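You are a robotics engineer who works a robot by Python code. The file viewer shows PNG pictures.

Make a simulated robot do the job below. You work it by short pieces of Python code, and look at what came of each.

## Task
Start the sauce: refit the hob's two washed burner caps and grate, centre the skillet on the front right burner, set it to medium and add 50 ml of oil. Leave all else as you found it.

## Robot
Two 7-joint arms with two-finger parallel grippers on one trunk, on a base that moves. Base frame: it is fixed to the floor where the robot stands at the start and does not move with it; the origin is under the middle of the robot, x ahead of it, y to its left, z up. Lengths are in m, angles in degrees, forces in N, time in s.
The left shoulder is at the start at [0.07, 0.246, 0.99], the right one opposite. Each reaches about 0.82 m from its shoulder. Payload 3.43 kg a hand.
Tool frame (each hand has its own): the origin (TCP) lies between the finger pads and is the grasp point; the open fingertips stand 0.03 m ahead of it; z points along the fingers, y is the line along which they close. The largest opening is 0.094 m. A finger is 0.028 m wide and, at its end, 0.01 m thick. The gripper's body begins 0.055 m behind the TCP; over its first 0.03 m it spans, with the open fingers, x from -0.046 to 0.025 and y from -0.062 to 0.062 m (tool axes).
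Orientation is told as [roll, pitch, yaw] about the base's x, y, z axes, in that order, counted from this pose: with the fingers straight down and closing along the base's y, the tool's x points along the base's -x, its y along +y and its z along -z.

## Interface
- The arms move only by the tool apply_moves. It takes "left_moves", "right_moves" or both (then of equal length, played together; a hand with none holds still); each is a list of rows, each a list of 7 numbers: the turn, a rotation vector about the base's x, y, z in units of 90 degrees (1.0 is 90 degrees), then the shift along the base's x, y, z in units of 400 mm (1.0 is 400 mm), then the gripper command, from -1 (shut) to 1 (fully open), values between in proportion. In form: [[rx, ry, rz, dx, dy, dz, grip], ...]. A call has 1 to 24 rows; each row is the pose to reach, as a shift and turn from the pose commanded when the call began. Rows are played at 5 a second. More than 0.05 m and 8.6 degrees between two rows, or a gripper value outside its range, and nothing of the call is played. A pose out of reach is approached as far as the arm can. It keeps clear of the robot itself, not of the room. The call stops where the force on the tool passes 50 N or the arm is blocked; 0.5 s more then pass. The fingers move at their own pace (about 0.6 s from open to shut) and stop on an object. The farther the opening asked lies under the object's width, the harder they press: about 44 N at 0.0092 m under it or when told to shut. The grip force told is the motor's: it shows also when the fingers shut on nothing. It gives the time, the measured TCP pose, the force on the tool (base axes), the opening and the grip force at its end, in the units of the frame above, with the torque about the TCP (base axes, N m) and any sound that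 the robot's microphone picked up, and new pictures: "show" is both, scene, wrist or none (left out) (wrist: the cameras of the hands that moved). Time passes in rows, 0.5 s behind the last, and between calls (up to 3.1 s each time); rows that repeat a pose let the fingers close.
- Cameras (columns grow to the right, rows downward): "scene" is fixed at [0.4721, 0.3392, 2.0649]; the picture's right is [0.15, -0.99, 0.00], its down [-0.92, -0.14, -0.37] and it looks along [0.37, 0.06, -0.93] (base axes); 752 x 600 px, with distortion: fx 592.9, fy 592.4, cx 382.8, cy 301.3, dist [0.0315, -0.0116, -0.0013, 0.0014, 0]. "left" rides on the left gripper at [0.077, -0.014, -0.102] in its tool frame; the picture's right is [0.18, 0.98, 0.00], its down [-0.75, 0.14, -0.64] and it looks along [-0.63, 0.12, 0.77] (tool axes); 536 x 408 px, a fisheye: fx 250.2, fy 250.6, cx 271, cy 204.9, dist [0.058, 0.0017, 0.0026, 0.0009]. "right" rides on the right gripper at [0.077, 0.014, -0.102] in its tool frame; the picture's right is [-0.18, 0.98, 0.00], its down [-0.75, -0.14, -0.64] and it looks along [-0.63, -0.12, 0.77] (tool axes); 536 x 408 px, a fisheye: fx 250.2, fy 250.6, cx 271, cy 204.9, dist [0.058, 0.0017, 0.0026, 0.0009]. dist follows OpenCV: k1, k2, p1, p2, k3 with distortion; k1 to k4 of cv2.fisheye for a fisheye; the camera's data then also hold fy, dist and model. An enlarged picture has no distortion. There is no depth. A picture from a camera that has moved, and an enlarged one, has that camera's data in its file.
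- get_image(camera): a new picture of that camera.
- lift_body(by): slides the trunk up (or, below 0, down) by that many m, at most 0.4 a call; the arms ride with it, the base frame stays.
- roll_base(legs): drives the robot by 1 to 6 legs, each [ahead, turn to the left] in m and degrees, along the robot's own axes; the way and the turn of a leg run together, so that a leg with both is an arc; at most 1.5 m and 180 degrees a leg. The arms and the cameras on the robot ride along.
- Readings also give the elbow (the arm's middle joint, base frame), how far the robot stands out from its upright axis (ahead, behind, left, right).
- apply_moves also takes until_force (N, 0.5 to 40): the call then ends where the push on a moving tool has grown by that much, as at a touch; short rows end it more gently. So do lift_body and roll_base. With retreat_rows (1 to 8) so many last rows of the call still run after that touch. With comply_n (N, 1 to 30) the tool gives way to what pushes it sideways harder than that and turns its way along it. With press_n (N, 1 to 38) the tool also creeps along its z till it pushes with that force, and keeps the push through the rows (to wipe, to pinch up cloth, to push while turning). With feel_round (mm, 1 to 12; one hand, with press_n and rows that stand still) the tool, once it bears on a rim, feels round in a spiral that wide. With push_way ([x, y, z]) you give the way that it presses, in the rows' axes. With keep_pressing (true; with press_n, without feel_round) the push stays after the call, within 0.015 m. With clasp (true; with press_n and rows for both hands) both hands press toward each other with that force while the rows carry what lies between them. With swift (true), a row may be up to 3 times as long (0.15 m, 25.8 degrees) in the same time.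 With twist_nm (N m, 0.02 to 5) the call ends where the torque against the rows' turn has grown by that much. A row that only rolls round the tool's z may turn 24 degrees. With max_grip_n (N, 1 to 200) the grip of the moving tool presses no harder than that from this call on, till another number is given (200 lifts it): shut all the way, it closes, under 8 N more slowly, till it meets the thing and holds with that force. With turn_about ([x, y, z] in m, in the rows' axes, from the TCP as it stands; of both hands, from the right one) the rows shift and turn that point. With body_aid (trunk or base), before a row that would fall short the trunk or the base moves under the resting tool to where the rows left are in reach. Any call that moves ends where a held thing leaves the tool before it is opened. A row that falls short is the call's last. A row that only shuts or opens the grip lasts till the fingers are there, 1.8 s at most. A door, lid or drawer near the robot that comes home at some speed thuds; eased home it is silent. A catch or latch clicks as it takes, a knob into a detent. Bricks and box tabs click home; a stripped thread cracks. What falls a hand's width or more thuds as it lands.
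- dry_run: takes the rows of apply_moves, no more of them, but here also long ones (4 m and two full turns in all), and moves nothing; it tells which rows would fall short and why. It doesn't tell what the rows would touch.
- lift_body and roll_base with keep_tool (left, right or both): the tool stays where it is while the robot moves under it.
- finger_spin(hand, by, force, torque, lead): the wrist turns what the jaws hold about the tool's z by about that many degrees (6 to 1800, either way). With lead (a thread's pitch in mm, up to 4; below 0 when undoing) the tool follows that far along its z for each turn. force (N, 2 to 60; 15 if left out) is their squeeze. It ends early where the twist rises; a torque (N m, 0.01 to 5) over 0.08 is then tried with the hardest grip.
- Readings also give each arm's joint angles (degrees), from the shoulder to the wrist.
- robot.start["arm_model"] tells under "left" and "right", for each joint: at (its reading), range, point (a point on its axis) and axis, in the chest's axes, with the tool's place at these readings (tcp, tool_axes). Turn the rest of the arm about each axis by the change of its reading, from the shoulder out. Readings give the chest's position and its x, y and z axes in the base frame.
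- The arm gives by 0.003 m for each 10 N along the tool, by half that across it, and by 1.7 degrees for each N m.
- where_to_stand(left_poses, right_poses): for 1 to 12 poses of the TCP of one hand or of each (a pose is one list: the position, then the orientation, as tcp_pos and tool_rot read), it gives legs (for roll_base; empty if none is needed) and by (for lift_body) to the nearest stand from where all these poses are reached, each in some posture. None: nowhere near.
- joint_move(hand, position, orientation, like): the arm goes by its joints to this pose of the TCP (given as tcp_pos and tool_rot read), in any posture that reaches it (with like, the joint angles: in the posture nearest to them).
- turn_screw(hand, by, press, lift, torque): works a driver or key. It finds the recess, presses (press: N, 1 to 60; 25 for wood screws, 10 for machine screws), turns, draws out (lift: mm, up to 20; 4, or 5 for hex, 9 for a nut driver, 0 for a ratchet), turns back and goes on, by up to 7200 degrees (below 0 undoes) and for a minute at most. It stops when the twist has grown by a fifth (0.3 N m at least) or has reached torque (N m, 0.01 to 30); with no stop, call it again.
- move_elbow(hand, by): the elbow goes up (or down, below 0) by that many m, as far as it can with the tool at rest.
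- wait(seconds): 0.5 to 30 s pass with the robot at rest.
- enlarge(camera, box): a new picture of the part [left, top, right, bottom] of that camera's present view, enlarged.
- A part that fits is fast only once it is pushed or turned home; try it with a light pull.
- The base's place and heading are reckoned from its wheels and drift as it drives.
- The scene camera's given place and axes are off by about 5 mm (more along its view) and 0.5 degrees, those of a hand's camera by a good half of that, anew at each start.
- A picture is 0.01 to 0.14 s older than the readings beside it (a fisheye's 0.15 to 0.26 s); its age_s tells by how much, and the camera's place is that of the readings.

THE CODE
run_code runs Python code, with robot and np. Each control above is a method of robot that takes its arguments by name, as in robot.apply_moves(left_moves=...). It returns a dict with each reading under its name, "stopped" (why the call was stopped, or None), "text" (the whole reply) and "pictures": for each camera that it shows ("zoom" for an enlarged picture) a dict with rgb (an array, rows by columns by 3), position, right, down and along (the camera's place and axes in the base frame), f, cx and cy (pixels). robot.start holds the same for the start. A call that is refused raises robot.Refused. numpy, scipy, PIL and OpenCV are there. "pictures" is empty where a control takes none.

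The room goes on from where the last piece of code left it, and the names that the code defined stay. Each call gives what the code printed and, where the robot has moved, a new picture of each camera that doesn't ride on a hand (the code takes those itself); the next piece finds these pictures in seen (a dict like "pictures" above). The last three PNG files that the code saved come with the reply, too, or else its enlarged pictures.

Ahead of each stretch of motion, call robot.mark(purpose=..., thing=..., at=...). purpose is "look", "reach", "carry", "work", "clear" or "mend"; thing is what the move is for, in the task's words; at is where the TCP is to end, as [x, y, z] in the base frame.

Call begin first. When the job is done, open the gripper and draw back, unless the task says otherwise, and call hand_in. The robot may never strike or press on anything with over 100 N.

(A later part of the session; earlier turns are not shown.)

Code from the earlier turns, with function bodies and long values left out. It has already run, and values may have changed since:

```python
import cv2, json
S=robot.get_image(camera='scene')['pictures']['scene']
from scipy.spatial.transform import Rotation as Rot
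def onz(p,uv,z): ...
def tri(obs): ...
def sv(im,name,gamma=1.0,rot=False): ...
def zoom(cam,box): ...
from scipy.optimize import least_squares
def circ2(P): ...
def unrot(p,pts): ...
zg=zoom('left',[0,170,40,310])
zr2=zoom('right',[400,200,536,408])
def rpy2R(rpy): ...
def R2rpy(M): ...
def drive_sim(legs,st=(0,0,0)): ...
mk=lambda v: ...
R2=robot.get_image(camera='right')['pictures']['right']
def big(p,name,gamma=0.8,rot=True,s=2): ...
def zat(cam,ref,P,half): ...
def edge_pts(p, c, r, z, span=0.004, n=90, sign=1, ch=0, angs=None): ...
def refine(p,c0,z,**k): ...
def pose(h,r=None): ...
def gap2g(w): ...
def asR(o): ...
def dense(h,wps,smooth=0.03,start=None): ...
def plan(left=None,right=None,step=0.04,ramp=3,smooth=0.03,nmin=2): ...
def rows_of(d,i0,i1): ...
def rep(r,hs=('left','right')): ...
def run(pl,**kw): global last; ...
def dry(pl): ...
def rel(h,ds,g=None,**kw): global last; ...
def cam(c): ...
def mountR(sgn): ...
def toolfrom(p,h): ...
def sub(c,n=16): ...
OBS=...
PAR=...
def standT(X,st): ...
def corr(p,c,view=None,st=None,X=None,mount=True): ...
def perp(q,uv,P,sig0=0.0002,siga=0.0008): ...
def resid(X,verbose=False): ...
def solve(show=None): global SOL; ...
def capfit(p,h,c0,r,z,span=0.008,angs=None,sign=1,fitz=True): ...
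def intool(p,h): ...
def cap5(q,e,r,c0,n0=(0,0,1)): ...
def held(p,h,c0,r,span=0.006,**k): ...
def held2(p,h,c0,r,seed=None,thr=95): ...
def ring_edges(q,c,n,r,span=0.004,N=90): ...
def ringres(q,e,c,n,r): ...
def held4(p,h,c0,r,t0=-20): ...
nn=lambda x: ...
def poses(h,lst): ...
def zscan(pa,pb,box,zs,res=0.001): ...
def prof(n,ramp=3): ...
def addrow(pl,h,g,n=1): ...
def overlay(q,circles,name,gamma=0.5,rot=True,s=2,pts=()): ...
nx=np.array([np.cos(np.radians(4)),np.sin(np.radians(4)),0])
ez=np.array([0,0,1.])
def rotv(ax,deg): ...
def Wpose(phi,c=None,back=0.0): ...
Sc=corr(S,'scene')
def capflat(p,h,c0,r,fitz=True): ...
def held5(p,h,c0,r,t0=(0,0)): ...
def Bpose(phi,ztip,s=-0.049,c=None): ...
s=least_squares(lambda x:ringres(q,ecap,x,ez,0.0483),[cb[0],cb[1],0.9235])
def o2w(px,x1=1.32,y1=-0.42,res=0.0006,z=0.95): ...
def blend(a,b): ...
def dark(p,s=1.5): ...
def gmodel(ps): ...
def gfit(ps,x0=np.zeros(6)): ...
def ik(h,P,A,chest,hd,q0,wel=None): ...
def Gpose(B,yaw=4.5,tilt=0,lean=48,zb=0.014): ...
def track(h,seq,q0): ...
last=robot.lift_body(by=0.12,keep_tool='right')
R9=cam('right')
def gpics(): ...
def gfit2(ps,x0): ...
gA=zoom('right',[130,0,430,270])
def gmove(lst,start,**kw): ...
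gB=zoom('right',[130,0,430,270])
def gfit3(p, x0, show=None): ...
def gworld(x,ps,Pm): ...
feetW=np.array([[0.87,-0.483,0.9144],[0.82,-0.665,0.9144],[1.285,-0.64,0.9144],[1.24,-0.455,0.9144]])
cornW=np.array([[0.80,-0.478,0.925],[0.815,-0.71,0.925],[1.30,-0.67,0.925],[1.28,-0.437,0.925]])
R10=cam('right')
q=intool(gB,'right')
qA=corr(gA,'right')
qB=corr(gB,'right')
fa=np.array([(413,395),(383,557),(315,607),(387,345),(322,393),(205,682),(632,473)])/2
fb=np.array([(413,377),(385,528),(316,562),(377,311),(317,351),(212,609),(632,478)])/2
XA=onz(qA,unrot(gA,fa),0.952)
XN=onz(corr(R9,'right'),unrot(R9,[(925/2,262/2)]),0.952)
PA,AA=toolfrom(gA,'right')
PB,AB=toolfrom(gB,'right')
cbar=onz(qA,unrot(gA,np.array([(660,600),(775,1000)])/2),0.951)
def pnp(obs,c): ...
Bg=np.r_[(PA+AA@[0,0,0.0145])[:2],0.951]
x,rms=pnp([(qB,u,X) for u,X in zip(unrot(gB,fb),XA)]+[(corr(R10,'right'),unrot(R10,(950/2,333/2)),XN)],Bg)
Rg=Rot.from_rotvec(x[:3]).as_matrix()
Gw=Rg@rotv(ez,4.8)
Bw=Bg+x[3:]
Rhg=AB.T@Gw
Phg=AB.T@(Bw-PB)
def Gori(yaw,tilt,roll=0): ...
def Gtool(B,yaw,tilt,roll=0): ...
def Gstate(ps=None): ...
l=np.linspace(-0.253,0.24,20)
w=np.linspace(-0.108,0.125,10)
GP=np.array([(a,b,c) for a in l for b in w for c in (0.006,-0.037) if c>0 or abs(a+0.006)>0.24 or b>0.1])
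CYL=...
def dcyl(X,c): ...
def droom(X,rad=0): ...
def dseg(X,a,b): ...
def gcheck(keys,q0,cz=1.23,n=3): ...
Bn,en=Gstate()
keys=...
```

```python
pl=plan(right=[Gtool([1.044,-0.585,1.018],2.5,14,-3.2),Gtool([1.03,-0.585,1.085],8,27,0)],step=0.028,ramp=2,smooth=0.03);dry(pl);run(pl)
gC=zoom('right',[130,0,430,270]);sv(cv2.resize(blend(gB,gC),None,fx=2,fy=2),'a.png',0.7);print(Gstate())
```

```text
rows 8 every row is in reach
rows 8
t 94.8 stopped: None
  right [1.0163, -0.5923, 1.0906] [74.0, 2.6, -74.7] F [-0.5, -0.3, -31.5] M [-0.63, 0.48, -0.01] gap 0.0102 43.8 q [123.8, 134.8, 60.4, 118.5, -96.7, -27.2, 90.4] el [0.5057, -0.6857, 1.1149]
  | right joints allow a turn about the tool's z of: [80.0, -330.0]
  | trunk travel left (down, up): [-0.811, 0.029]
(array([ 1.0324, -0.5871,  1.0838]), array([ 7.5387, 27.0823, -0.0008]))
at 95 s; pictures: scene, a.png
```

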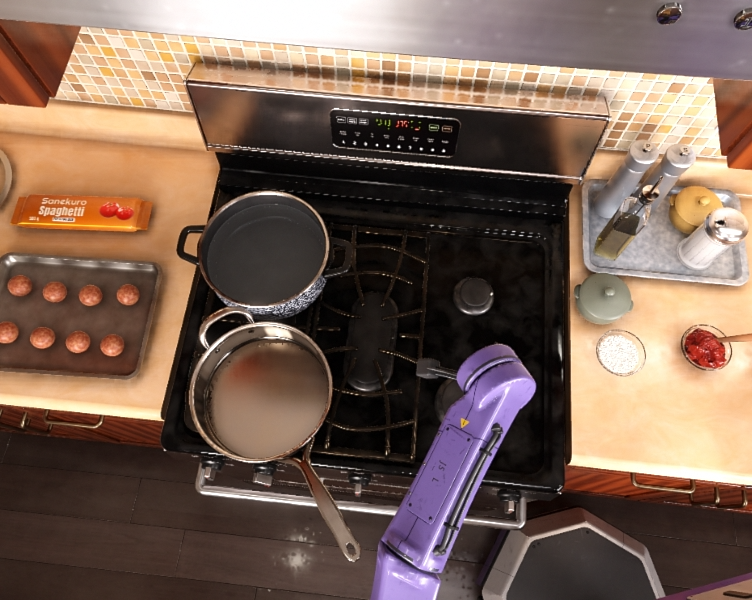

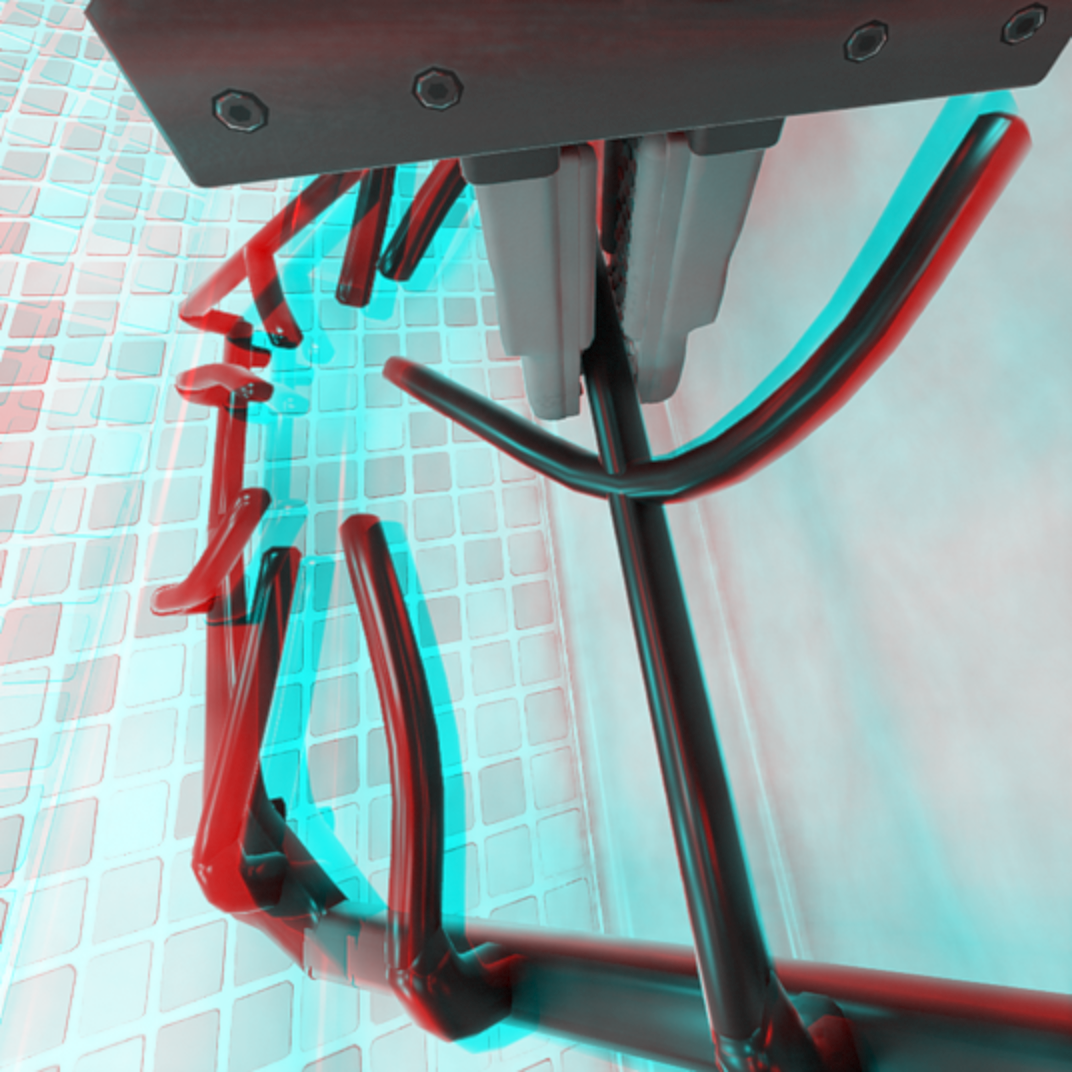

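```python
G0=rotv(ez,4.8);FM=(XA-Bg)@G0   # features in the grate frame
def refit(p,pts,FMs=None,upd=True):
    global Rhg,Phg
    FMs=FM if FMs is None else FMs
    q=intool(p,'right');X=FMs@Rhg.T+Phg;x,rms=pnp([(q,u,Xi) for u,Xi in zip(pts,X)],Phg)
    print('delta rot',np.degrees(x[:3]),'shift',x[3:],'rms',rms)
    if upd: Rhg=Rot.from_rotvec(x[:3]).as_matrix()@Rhg;Phg=Phg+x[3:]
    print('Phg',Phg,'state',Gstate())
fc=np.array([(394,368),(361,522),(282,553),(354,298),(285,336),(158,600),(633,480)])/2
refit(gC,unrot(gC,fc))
FT=(feetW-Bg)@G0;CT=(cornW-Bg)@G0
def gw(Pm):
    P,A=pose('right');return (np.array(Pm)@Rhg.T+Phg)@A.T+P
print(gw(FT),gw(CT))
R11=cam('right');big(R11,'a.png')
```

```text
delta rot [-5.3038 -1.844  -1.1853] shift [-0.0013 -0.0002  0.0015] rms 2.3145816502190604
Phg [-0.0009 -0.0021  0.0196] state (array([ 1.0341, -0.588 ,  1.0831]), array([ 6.3508, 32.4989, -1.0027]))
[[ 0.8915 -0.486   0.9542]
 [ 0.8549 -0.6683  0.9219]
 [ 1.2465 -0.6388  1.1721]
 [ 1.2028 -0.4544  1.1536]] [[ 0.8266 -0.4821  0.9257]
 [ 0.8464 -0.7137  0.9267]
 [ 1.2544 -0.669   1.1882]
 [ 1.2304 -0.4365  1.1845]]
at 95 s; pictures: a.png
```

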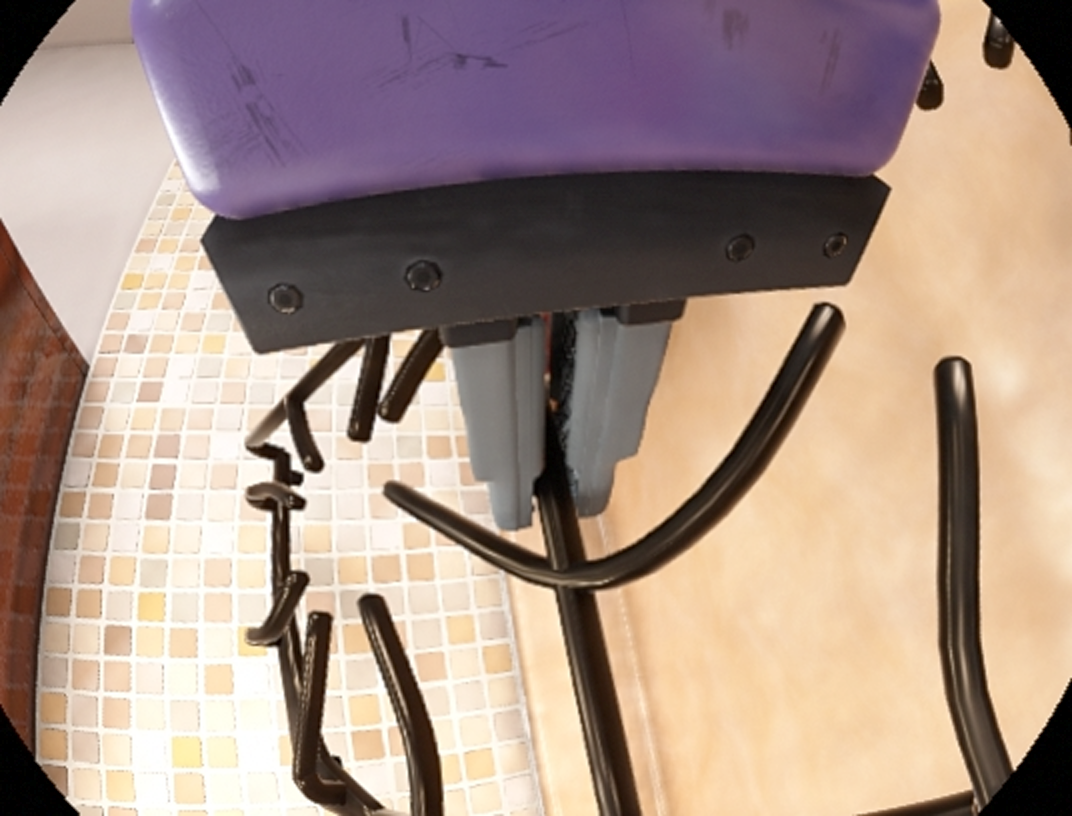

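```python
pl=plan(right=[Gtool([1.02,-0.578,1.13],14,32.5,0)],step=0.016,ramp=2);run(pl)
gD=zoom('right',[130,0,430,270]);sv(cv2.resize(blend(gC,gD),None,fx=2,fy=2),'a.png',0.7);print(Gstate())
```

```text
rows 6
t 97.4 stopped: None
  right [1.0012, -0.5837, 1.1403] [73.9, 3.5, -65.8] F [-1.3, 0.5, -30.9] M [-0.78, 0.44, 0.24] gap 0.0102 44.7 q [122.6, 134.1, 69.7, 118.3, -71.0, -38.7, 76.2] el [0.5044, -0.6897, 1.1245]
  | right joints allow a turn about the tool's z of: [210.0, -250.0]
  | trunk travel left (down, up): [-0.811, 0.029]
(array([ 1.018 , -0.5766,  1.1328]), array([14.7029, 32.2561,  0.0302]))
at 97 s; pictures: scene, a.png
```

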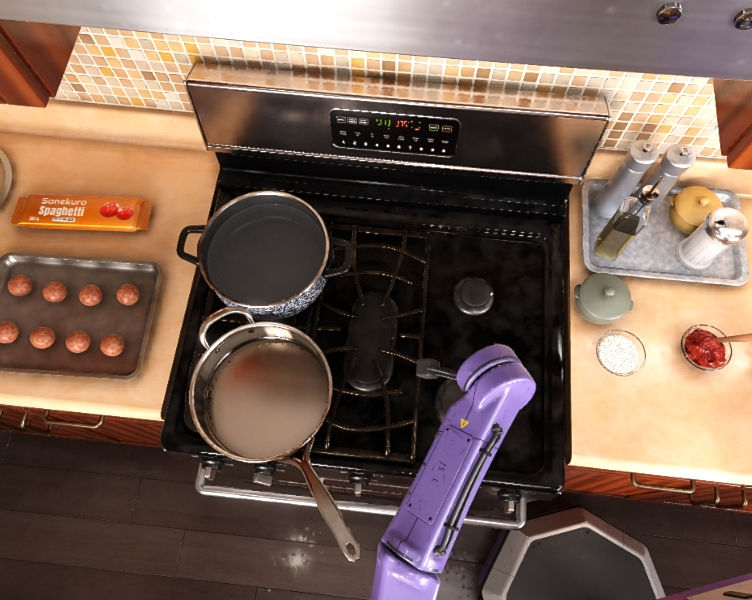

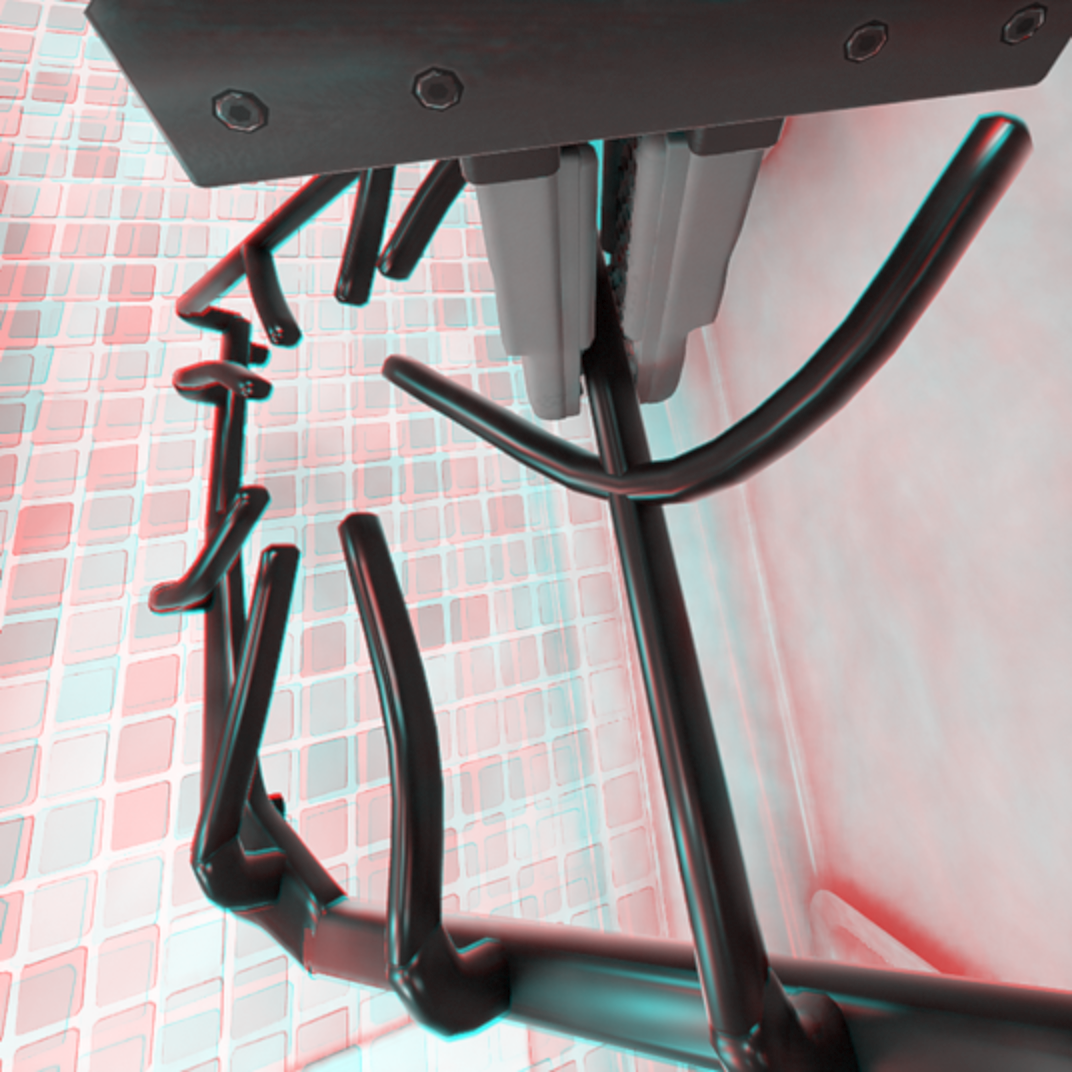

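```python
print('jar top',tri([(corr(R2,'right','R2',1),unrot(R2,[(475/2,423/2)])),(corr(zg,'left','L1',0),unrot(zg,[(463,131)]))]))
print('cab',tri([(Sc,[(728,167)]),(corr(zr2,'right','R1',0),unrot(zr2,[(327,162)]))]))
Bn,en=Gstate();T=32.5
keys=[[*Bn,*en,24],[0.99,-0.54,1.18,30,T,0,24],[0.915,-0.42,1.24,62,T,0,24],[0.853,-0.266,1.268,95,T,0,24]]
for a in (16,32,48,64):
    keys.append([*(rotv(ez,a)@(np.array([0.853,-0.266,1.268])-[0.383,-0.2255,0])+[0.383,-0.2255,0]),95+a,T,0,24+a])
gcheck(keys,last['right_joint angles'],n=2)
```

```text
jar top (array([ 0.901 , -0.3714,  1.0777]), [0.0011, 0.0011])
cab (array([ 0.9751, -0.0089,  1.4102]), [0.0029, 0.0029])
[ 1.   -0.56  1.16 22.35 32.38  0.02 24.  ] e0 [126. 133.  72. 117. -59. -48.  71.] el [ 0.51 -0.69  1.12] fore 0.096 up 0.207 col 0.48 zmin 0.990 | jar 0.022 wall 0.064 | arm jug 0.142 jar 0.177
[ 0.99 -0.54  1.18 30.   32.5   0.   24.  ] e0 [127. 132.  75. 116. -49. -57.  69.] el [ 0.52 -0.69  1.12] fore 0.096 up 0.176 col 0.48 zmin 1.013 | jar 0.040 wall 0.075 | arm jug 0.159 cab 0.165
[ 0.95 -0.48  1.21 46.   32.5   0.   24.  ] e0 [129. 128.  76. 118. -35. -69.  68.] el [ 0.54 -0.69  1.13] fore 0.096 up 0.130 col 0.46 zmin 1.043 | cab 0.056 jar 0.078 | arm cab 0.146 jar 0.186
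[ 0.92 -0.42  1.24 62.   32.5   0.   24.  ] e0 [131. 121.  76. 120. -22. -77.  68.] el [ 0.57 -0.7   1.14] fore 0.086 up 0.097 col 0.44 zmin 1.073 | cab 0.026 jug 0.128 | arm cab 0.124 jar 0.186
[ 0.88 -0.34  1.25 78.5  32.5   0.   24.  ] e0 [132. 110.  71. 120. -12. -78.  63.] el [ 0.62 -0.7   1.17] fore 0.091 up 0.094 col 0.39 zmin 1.087 | cab 0.012 jar 0.106 | arm cab 0.098 jar 0.171
[ 0.85 -0.27  1.27 95.   32.5   0.   24.  ] e0 [131.  94.  67. 118.  -0. -76.  53.] el [ 0.68 -0.68  1.23] fore 0.096 up 0.109 col 0.34 zmin 1.101 | jar 0.029 cab 0.035 | arm cab 0.064 jar 0.177
[  0.85  -0.2    1.27 103.    32.5    0.    32.  ] e0 [131.  95.  67. 119.  -1. -76.  54.] el [ 0.73 -0.64  1.22] fore 0.096 up 0.106 col 0.34 zmin 1.101 | jar 0.026 cab 0.062 | arm cab 0.042 jar 0.162
[  0.85  -0.13   1.27 111.    32.5    0.    40.  ] e0 [131.  94.  67. 118.  -0. -76.  53.] el [ 0.79 -0.58  1.23] fore 0.096 up 0.109 col 0.34 zmin 1.101 | jar 0.036 cab 0.090 | arm cab 0.026 jar 0.139
[  0.82  -0.07   1.27 119.    32.5    0.    48.  ] e0 [131.  95.  67. 119.  -1. -76.  54.] el [ 0.84 -0.53  1.22] fore 0.096 up 0.106 col 0.34 zmin 1.101 | jar 0.087 sugar 0.101 | arm cab 0.022 jar 0.116
[  0.8   -0.01   1.27 127.    32.5    0.    56.  ] e0 [131.  94.  67. 118.  -0. -76.  53.] el [ 0.87 -0.46  1.23] fore 0.096 up 0.109 col 0.34 zmin 1.101 | bottle 0.095 green 0.103 | arm cab 0.020 jar 0.094
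[  0.77   0.04   1.27 135.    32.5    0.    64.  ] e0 [131.  95.  67. 119.  -1. -76.  54.] el [ 0.9  -0.39  1.22] fore 0.096 up 0.106 col 0.34 zmin 1.101 | bottle 0.089 green 0.101 | arm cab 0.027 jar 0.088
[  0.73   0.1    1.27 143.    32.5    0.    72.  ] e0 [131.  94.  67. 118.  -0. -76.  53.] el [ 0.92 -0.31  1.23] fore 0.096 up 0.109 col 0.34 zmin 1.101 | green 0.104 salt 0.141 | arm cab 0.042 jar 0.093
[  0.68   0.14   1.27 151.    32.5    0.    80.  ] e0 [131.  95.  67. 119.  -1. -76.  54.] el [ 0.93 -0.24  1.22] fore 0.096 up 0.106 col 0.34 zmin 1.101 | green 0.140 salt 0.145 | arm cab 0.077 jar 0.121
[  0.63   0.18   1.27 159.    32.5    0.    88.  ] e0 [131.  94.  67. 118.  -0. -76.  53.] el [ 0.92 -0.16  1.23] fore 0.096 up 0.109 col 0.34 zmin 1.101 | salt 0.164 green 0.188 | arm cab 0.103 bottle 0.139
at 97 s; pictures: none, as the robot has not moved
```

```python
CYL['jar']=(0.901,-0.371,0.046,1.079)
pl=plan(right=[Gtool([0.985,-0.54,1.178],30,T),Gtool([0.902,-0.42,1.232],62,T),Gtool([0.851,-0.266,1.272],95,T)],step=0.047,ramp=10,smooth=0.06)
print(len(pl['right']['P']),np.degrees((Rot.from_matrix(pl['right']['A'][1:])*Rot.from_matrix(pl['right']['A'][:-1]).inv()).magnitude()).round(1));dry(pl)
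if len(pl['right']['P'])<=24:
    run(pl)
    gE=zoom('right',[130,0,430,270]);sv(cv2.resize(blend(gD,gE),None,fx=2,fy=2),'a.png',0.7);print(Gstate());R12=cam('right');big(R12,'b.png')
```

```text
21 [1.6 2.4 3.1 3.9 4.7 5.5 6.3 7.1 7.9 7.9 6.8 5.7 4.7 3.8 3.  2.2 1.5 0.9 0.4 0.1]
rows 21 every row is in reach
rows 21
t 103.0 stopped: None
  right [0.856, -0.2843, 1.279] [74.9, 3.5, 14.2] F [-0.2, -0.5, -30.3] M [-0.47, -0.62, -0.04] gap 0.0102 44.1 q [134.1, 95.4, 65.2, 119.3, -0.7, -75.4, 54.5] el [0.6742, -0.6863, 1.2214]
  | right joints allow a turn about the tool's z of: [120.0, -230.0]
  | trunk travel left (down, up): [-0.811, 0.029]
(array([ 0.8519, -0.2663,  1.2718]), array([94.535 , 33.2403,  0.2278]))
at 103 s; pictures: scene, a.png, b.png
```

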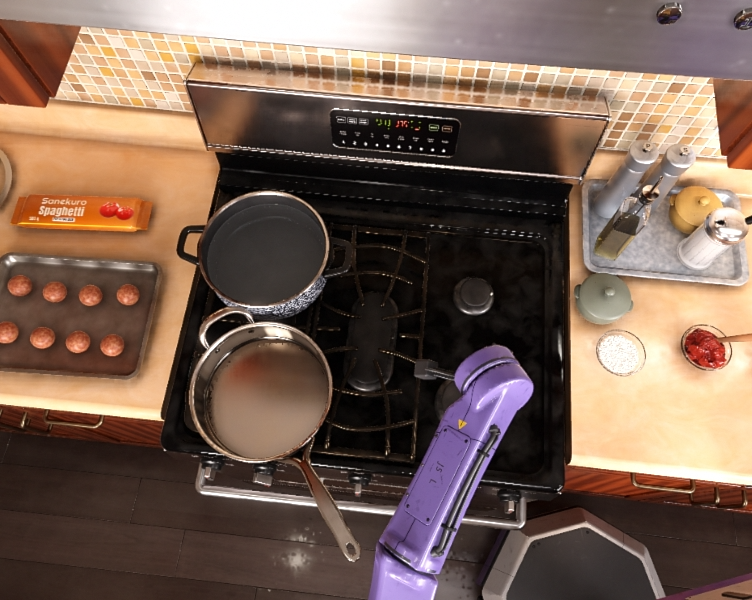

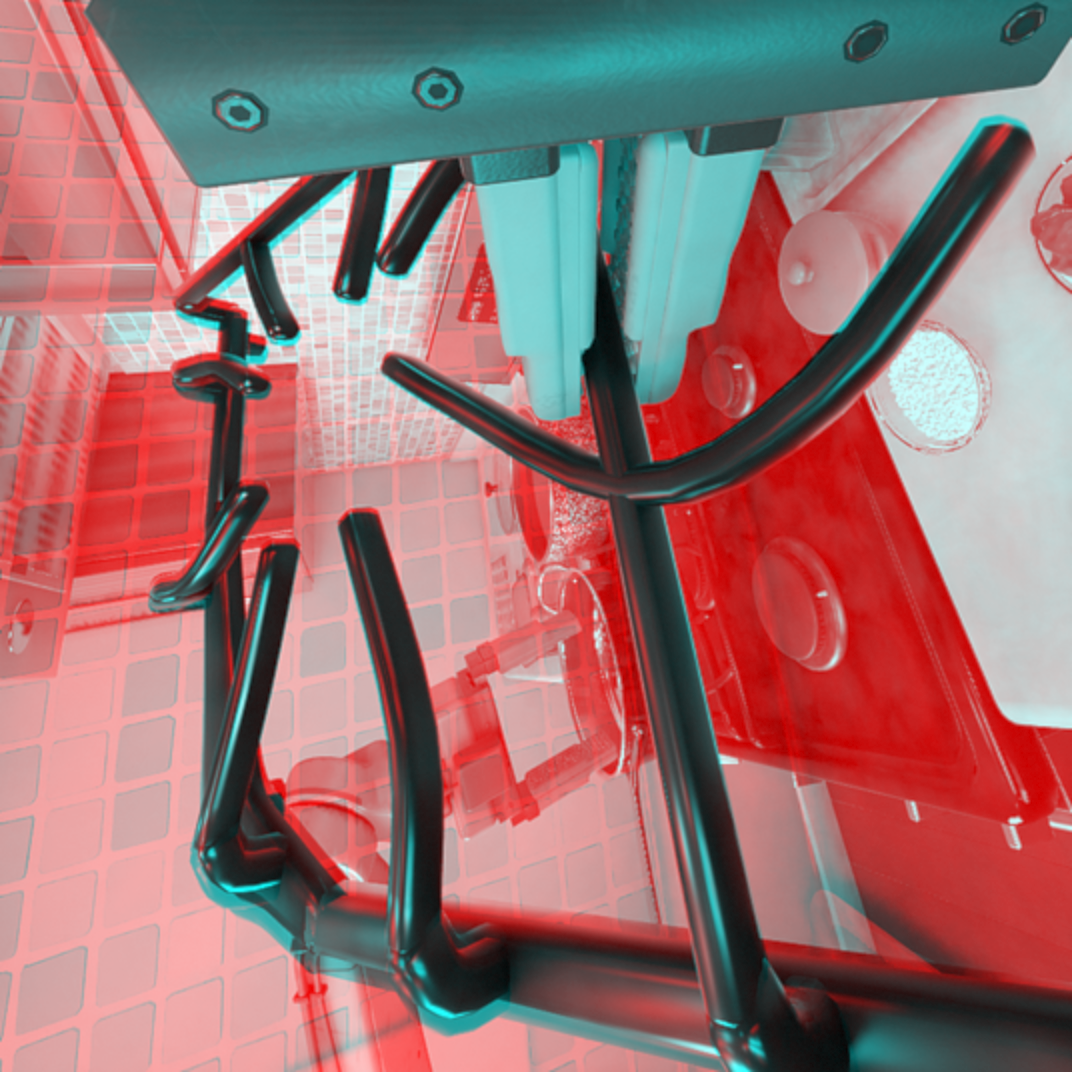

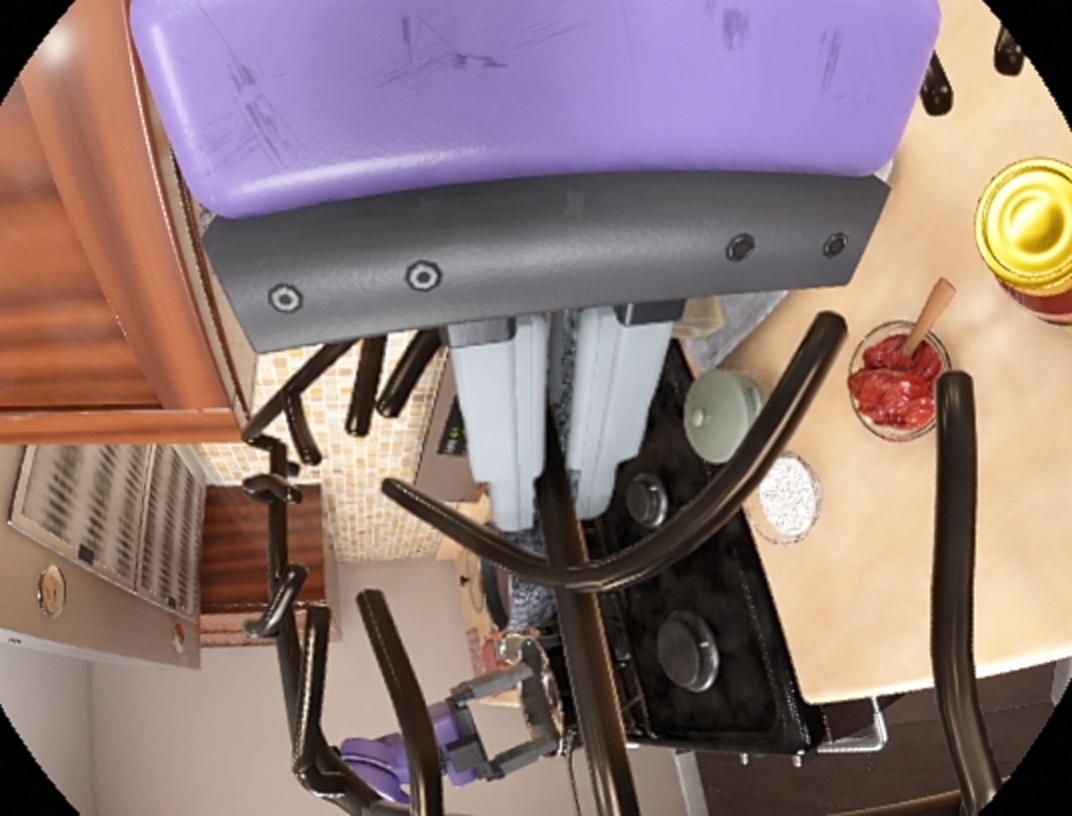

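```python
print('jar top',tri([(corr(R2,'right','R2',1),unrot(R2,[(475/2,423/2)])),(corr(zg,'left','L1',0),unrot(zg,[(463,131)])),(corr(R12,'right'),unrot(R12,[(1043/2,221/2)]))]))
print(gw(FT),gw(CT))
xc12=zat('right',R12,(0.732,0.226,0.92),24);xc12b=zat('right',R12,(0.961,0.236,0.92),20);sv(np.hstack([np.rot90(xc12['rgb']),np.rot90(xc12b['rgb'])]),'a.png',0.5)
if gw(FT)[:,2].min()>1.097:
    last=robot.roll_base(legs=[[0.0,64.0]]);rep(last);print(last['robot x, y, heading'])
    gF=zoom('right',[130,0,430,270]);sv(cv2.resize(blend(gD,gF),None,fx=2,fy=2),'b.png',0.7);print(Gstate());R13=cam('right');big(R13,'c.png')
```

```text
jar top (array([ 0.8996, -0.3729,  1.0774]), [0.001, 0.003, 0.0038])
[[ 0.7446 -0.4054  1.1433]
 [ 0.9255 -0.4452  1.1071]
 [ 0.9086 -0.056   1.3622]
 [ 0.7231 -0.0958  1.3467]] [[ 0.7389 -0.4699  1.1142]
 [ 0.9708 -0.4547  1.111 ]
 [ 0.9394 -0.0489  1.3777]
 [ 0.7063 -0.0683  1.3783]]
t 107.0 stopped: None
  left [0.1052, 0.2571, 1.159] [13.2, 0.0, -40.6] F [-0.3, 0.3, 0.2] M [-0.03, 0.03, 0.02] gap 0.094 0.0 q [114.8, 71.7, 81.3, 113.3, -44.1, -105.6, -54.3] el [-0.1262, -0.0409, 1.2744]
  right [0.6356, 0.1805, 1.2786] [74.9, 3.6, 79.2] F [0.2, 0.3, -31.6] M [0.36, -0.67, 0.02] gap 0.0102 44.2 q [134.1, 95.4, 65.2, 119.2, -0.8, -75.3, 54.5] el [0.9217, -0.154, 1.2222]
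  | trunk travel left (down, up): [-0.81, 0.03]
[0.3806, -0.2241, 89.4]
(array([0.6176, 0.1844, 1.2714]), array([159.4704,  33.2235,   0.3456]))
at 107 s; pictures: scene, a.png, b.png, c.png
```

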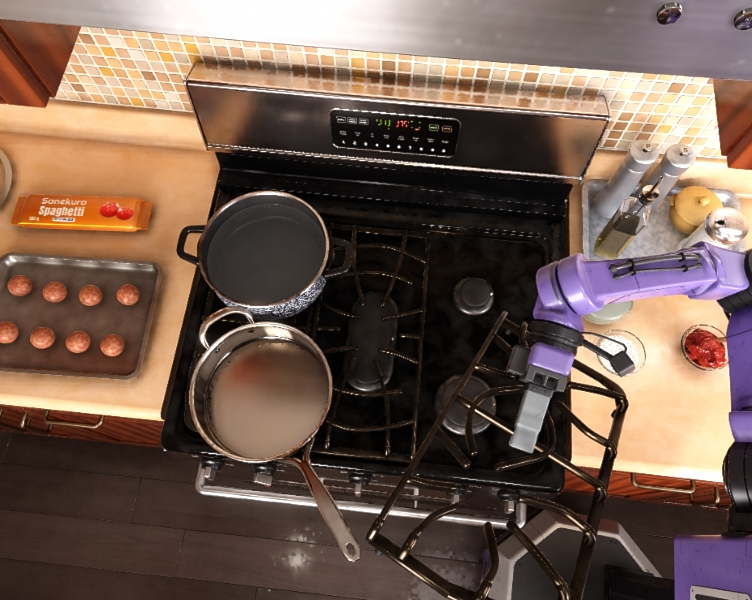

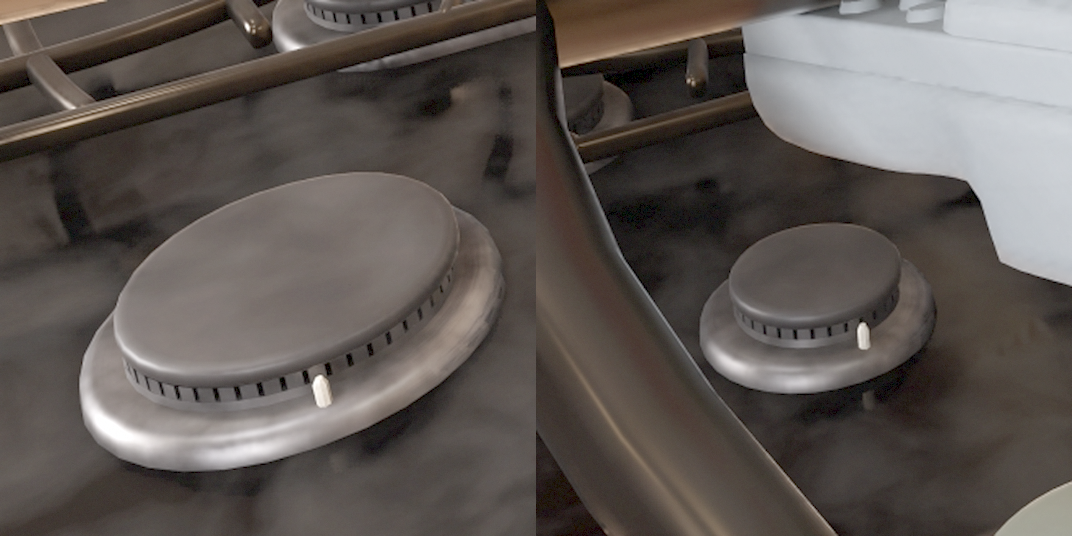

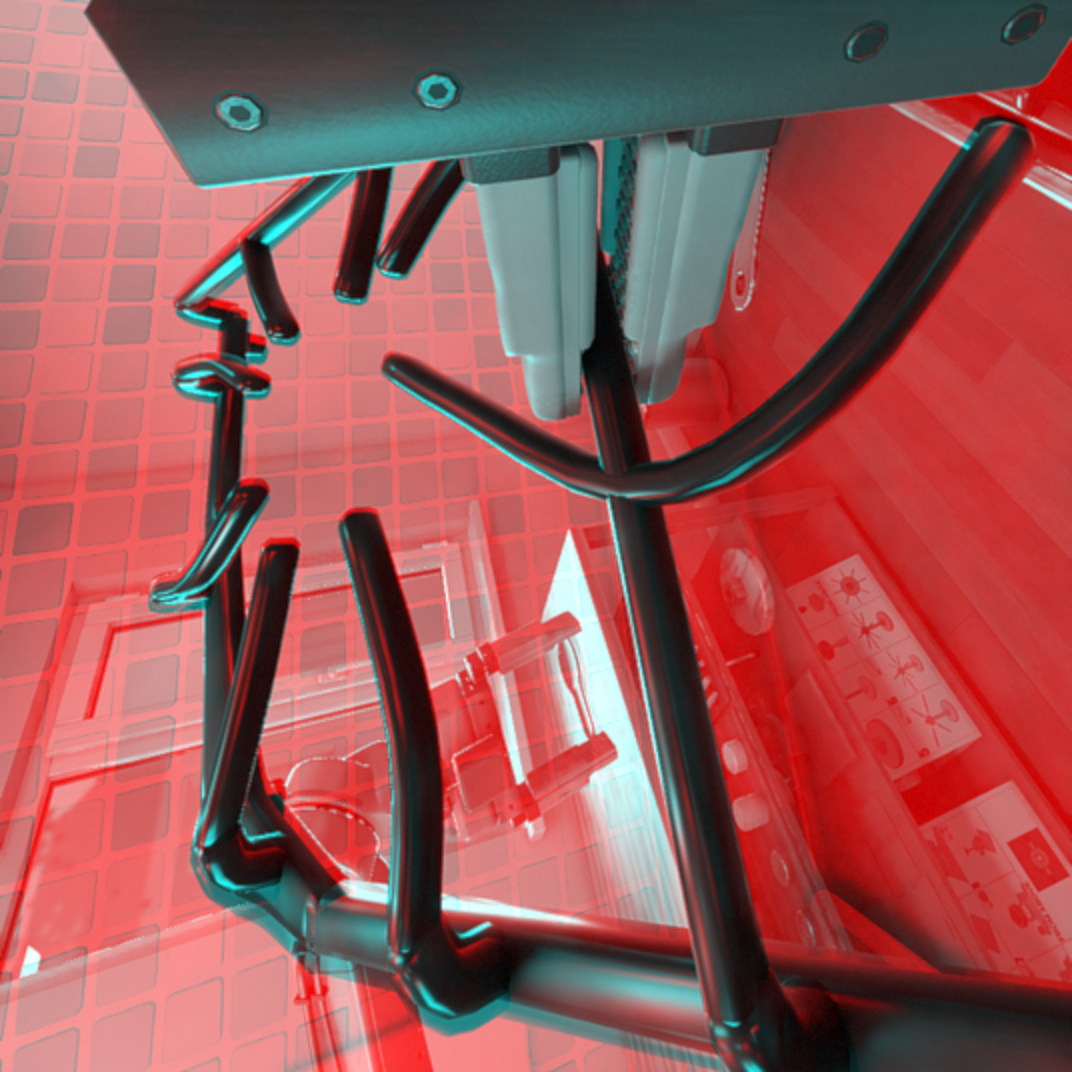

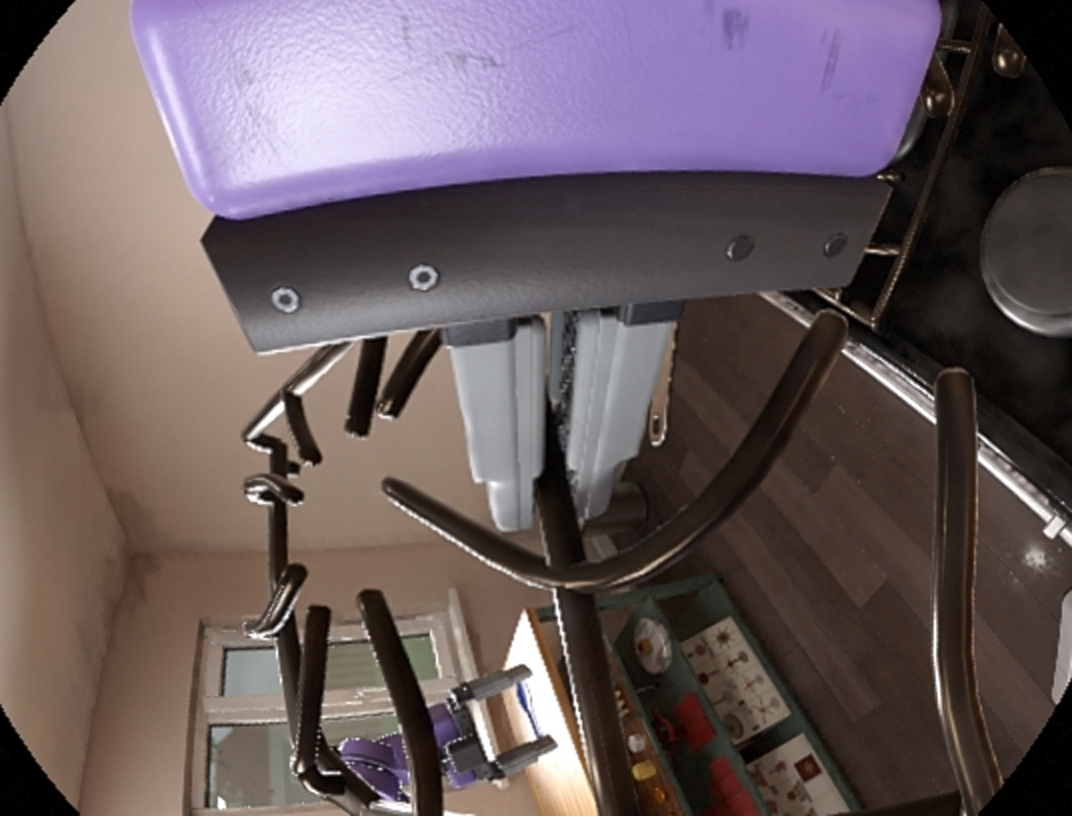

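```python
L11=cam('left');big(L11,'a.png',0.6)
sF=zoom('scene',[355,295,665,600]);sv(sF,'b.png',0.55)
w1=zat('right',R13,(0.61,0.312,0.93),26);w2=zat('right',R13,SOL['hole'],20);w3=zat('right',R13,(0.732,0.226,0.92),50)
sv(np.hstack([w1['rgb'],w2['rgb'],w3['rgb']]),'c.png',0.5)
```

```text
at 107 s; pictures: a.png, b.png, c.png
```

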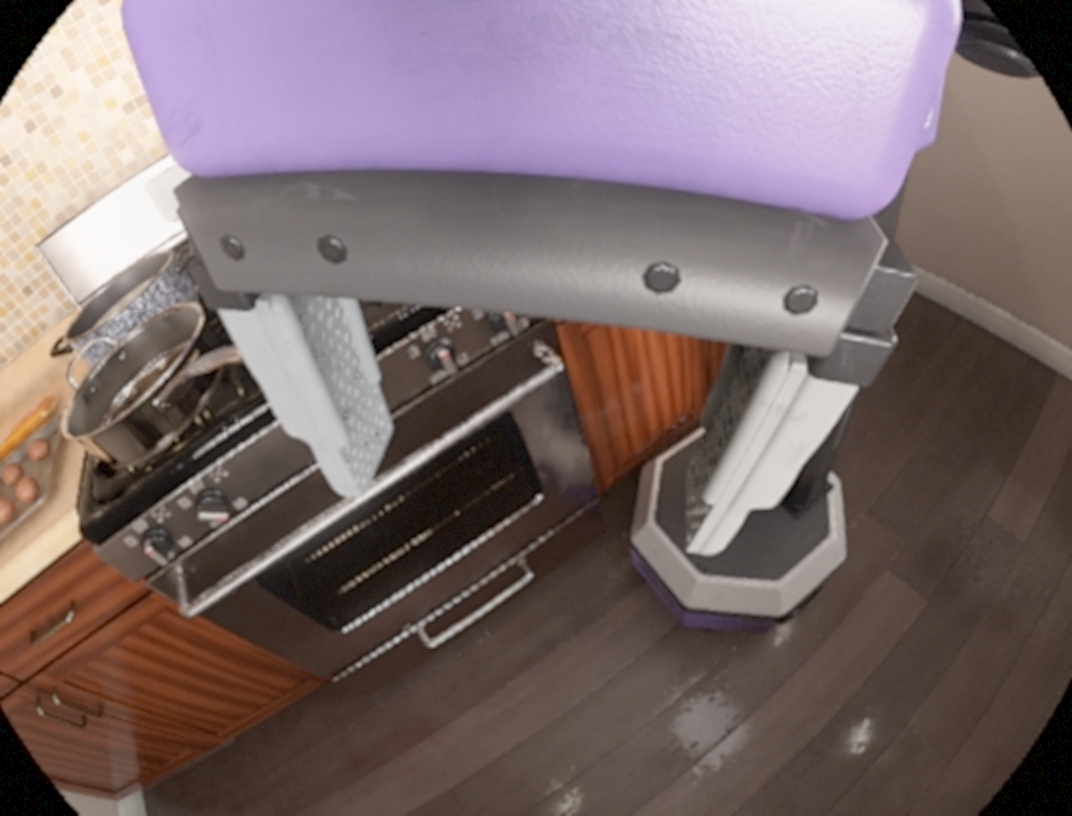

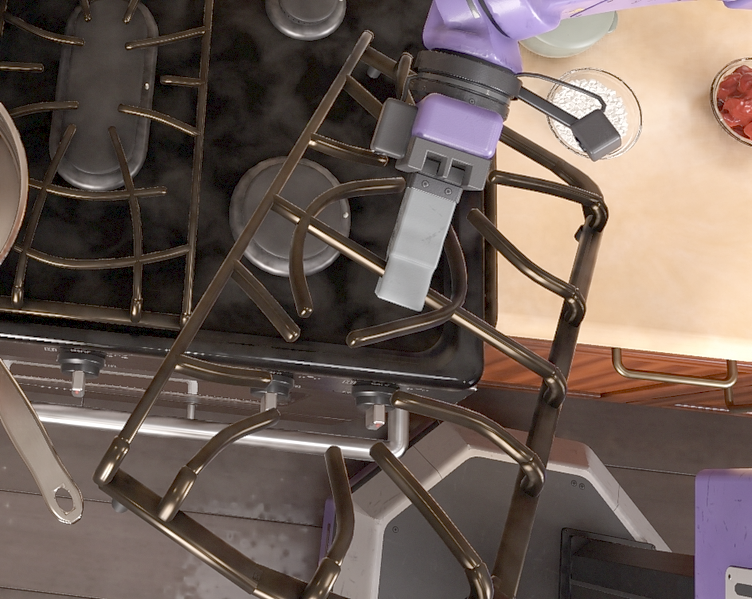

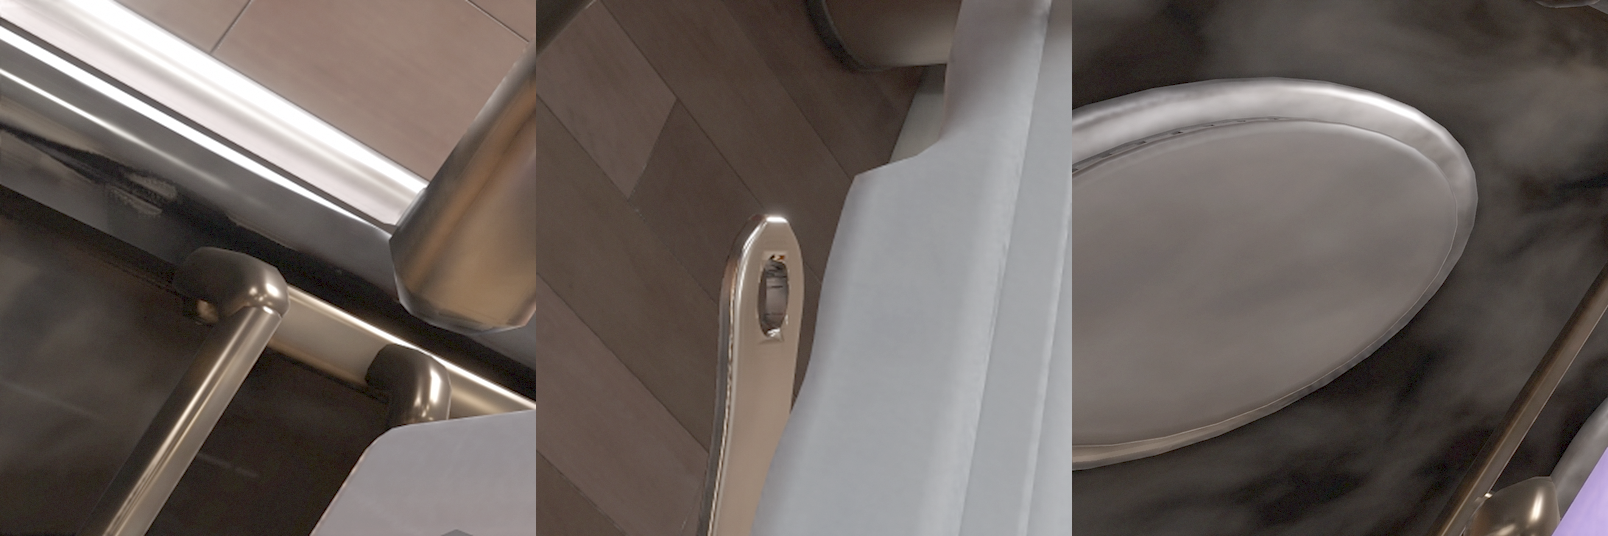

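```python
k2z=zat('left',L11,(0.58,0.215,0.835),22);k1z=zat('left',L11,(0.585,0.11,0.83),20);k4z=zat('left',L11,(0.56,0.60,0.835),26)
sv(np.hstack([k4z['rgb'][::-1,::-1],k2z['rgb'][::-1,::-1],k1z['rgb'][::-1,::-1]]),'a.png',0.6)
sR=zoom('scene',[400,205,570,290]);sv(sR,'b.png',0.42)
sFr=zoom('scene',[385,425,475,495]);sv(sFr,'c.png',0.42)
```

```text
at 107 s; pictures: a.png, b.png, c.png
```

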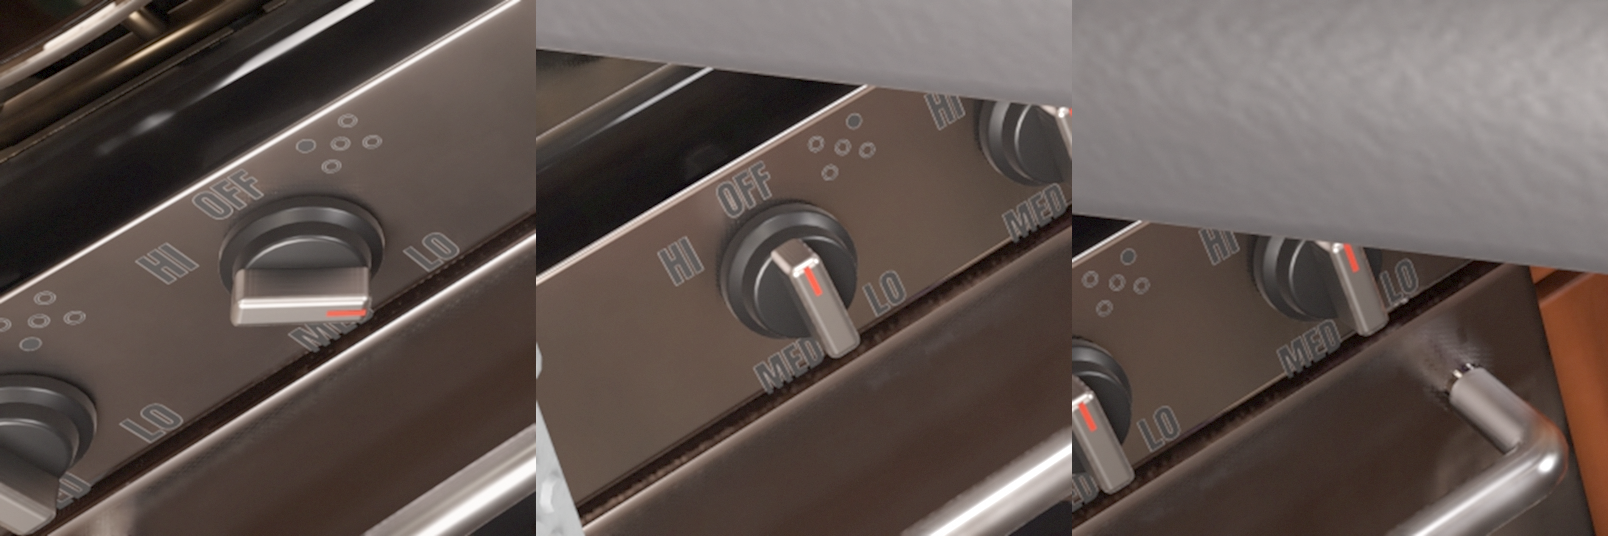

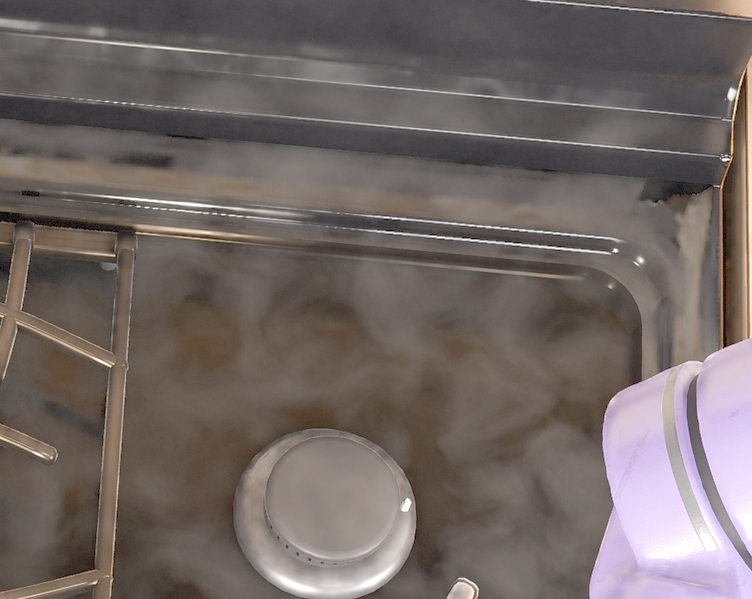

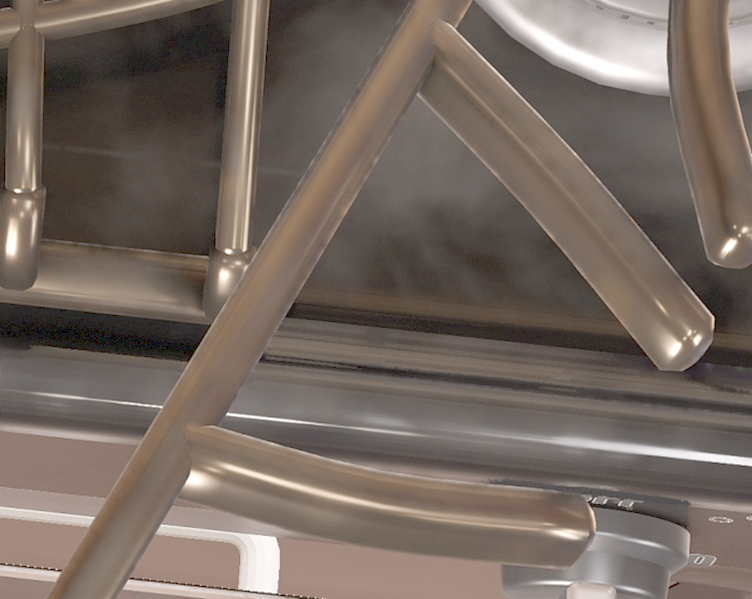

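```python
VP=lambda:(np.zeros(6),np.r_[[np.radians(.12)]*3,[.001]*3])
PAR['st3']=(np.zeros(3),np.r_[.01,.01,.02]);PAR['R13']=VP();PAR['L11']=VP();PAR['rj']=(np.r_[0.615,0.312,0.94],None);PAR['c1b']=(np.r_[0.732,0.225,0.924,0.0483],None)
ecw=np.array([(1075,182),(1130,157),(1200,135),(1290,121),(1350,125),(1410,147),(1448,185),(1455,225),(1430,275),(1375,330),(1300,380),(1220,415),(1140,438),(1080,446)])-[1072,0]
OBS+=[(w2,'right','R13',3,'pt','hole',[(775-536,296)]),(w1,'right','R13',3,'pt','rj',[(258,310)]),(sFr,'scene',None,None,'pt','rj',[(235,250)]),
(k2z,'left','L11',3,'pt','k2',unrot(k2z,[(809-536,268)])),(k1z,'left','L11',3,'pt','k1',unrot(k1z,[(1346-1072,245)])),
(sF,'scene',None,None,'sfing',(R13,'right','R13',3,1,0.12),[(421,312)])]
solve(show=('st3','rj','k1','k2','hole','b1','b2','scene','left','right','R13','L11'))
q=corr(w3,'right','R13',3);s=least_squares(lambda x:ringres(q,ecw,np.r_[x,0.9238],ez,0.0483),[0.73,0.225]);print('cap',s.x)
Sc=corr(S,'scene');qR=corr(sR,'scene');qF=corr(sFr,'scene');zr_=SOL['rj'][2]
print('rail',onz(qF,[(249,10),(235,250)],zr_),onz(qR,[(104,560),(124,300),(126,252),(127,230)],zr_))
print('rail right edge',onz(qF,[(268,10),(251,240)],zr_-0.004),onz(qR,[(113,560),(133,300)],zr_-0.004))
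for z in (0.905,0.912,0.919):
    print(z,'front frame',onz(qF,[(100,241),(100,312)],z),'rear frame',onz(qR,[(80,228),(80,260)],z),'well',onz(qR,[(300,252),(560,275),(641,330),(660,300),(300,222)],z))
```

```text
Traceback (most recent call last):
  File "code75", line 8, in <module>
    solve(show=('st3','rj','k1','k2','hole','b1','b2','scene','left','right','R13','L11'))
    ~~~~~^^^^^^^^^^^^^^^^^^^^^^^^^^^^^^^^^^^^^^^^^^^^^^^^^^^^^^^^^^^^^^^^^^^^^^^^^^^^^^^^^
  File "code20", line 61, in solve
    sd=un(np.sqrt(np.diag(np.linalg.inv(o.jac.T@o.jac))))
                          ~~~~~~~~~~~~~^^^^^^^^^^^^^^^
numpy.linalg.LinAlgError: Singular matrix
at 107 s; pictures: none, as the robot has not moved
```

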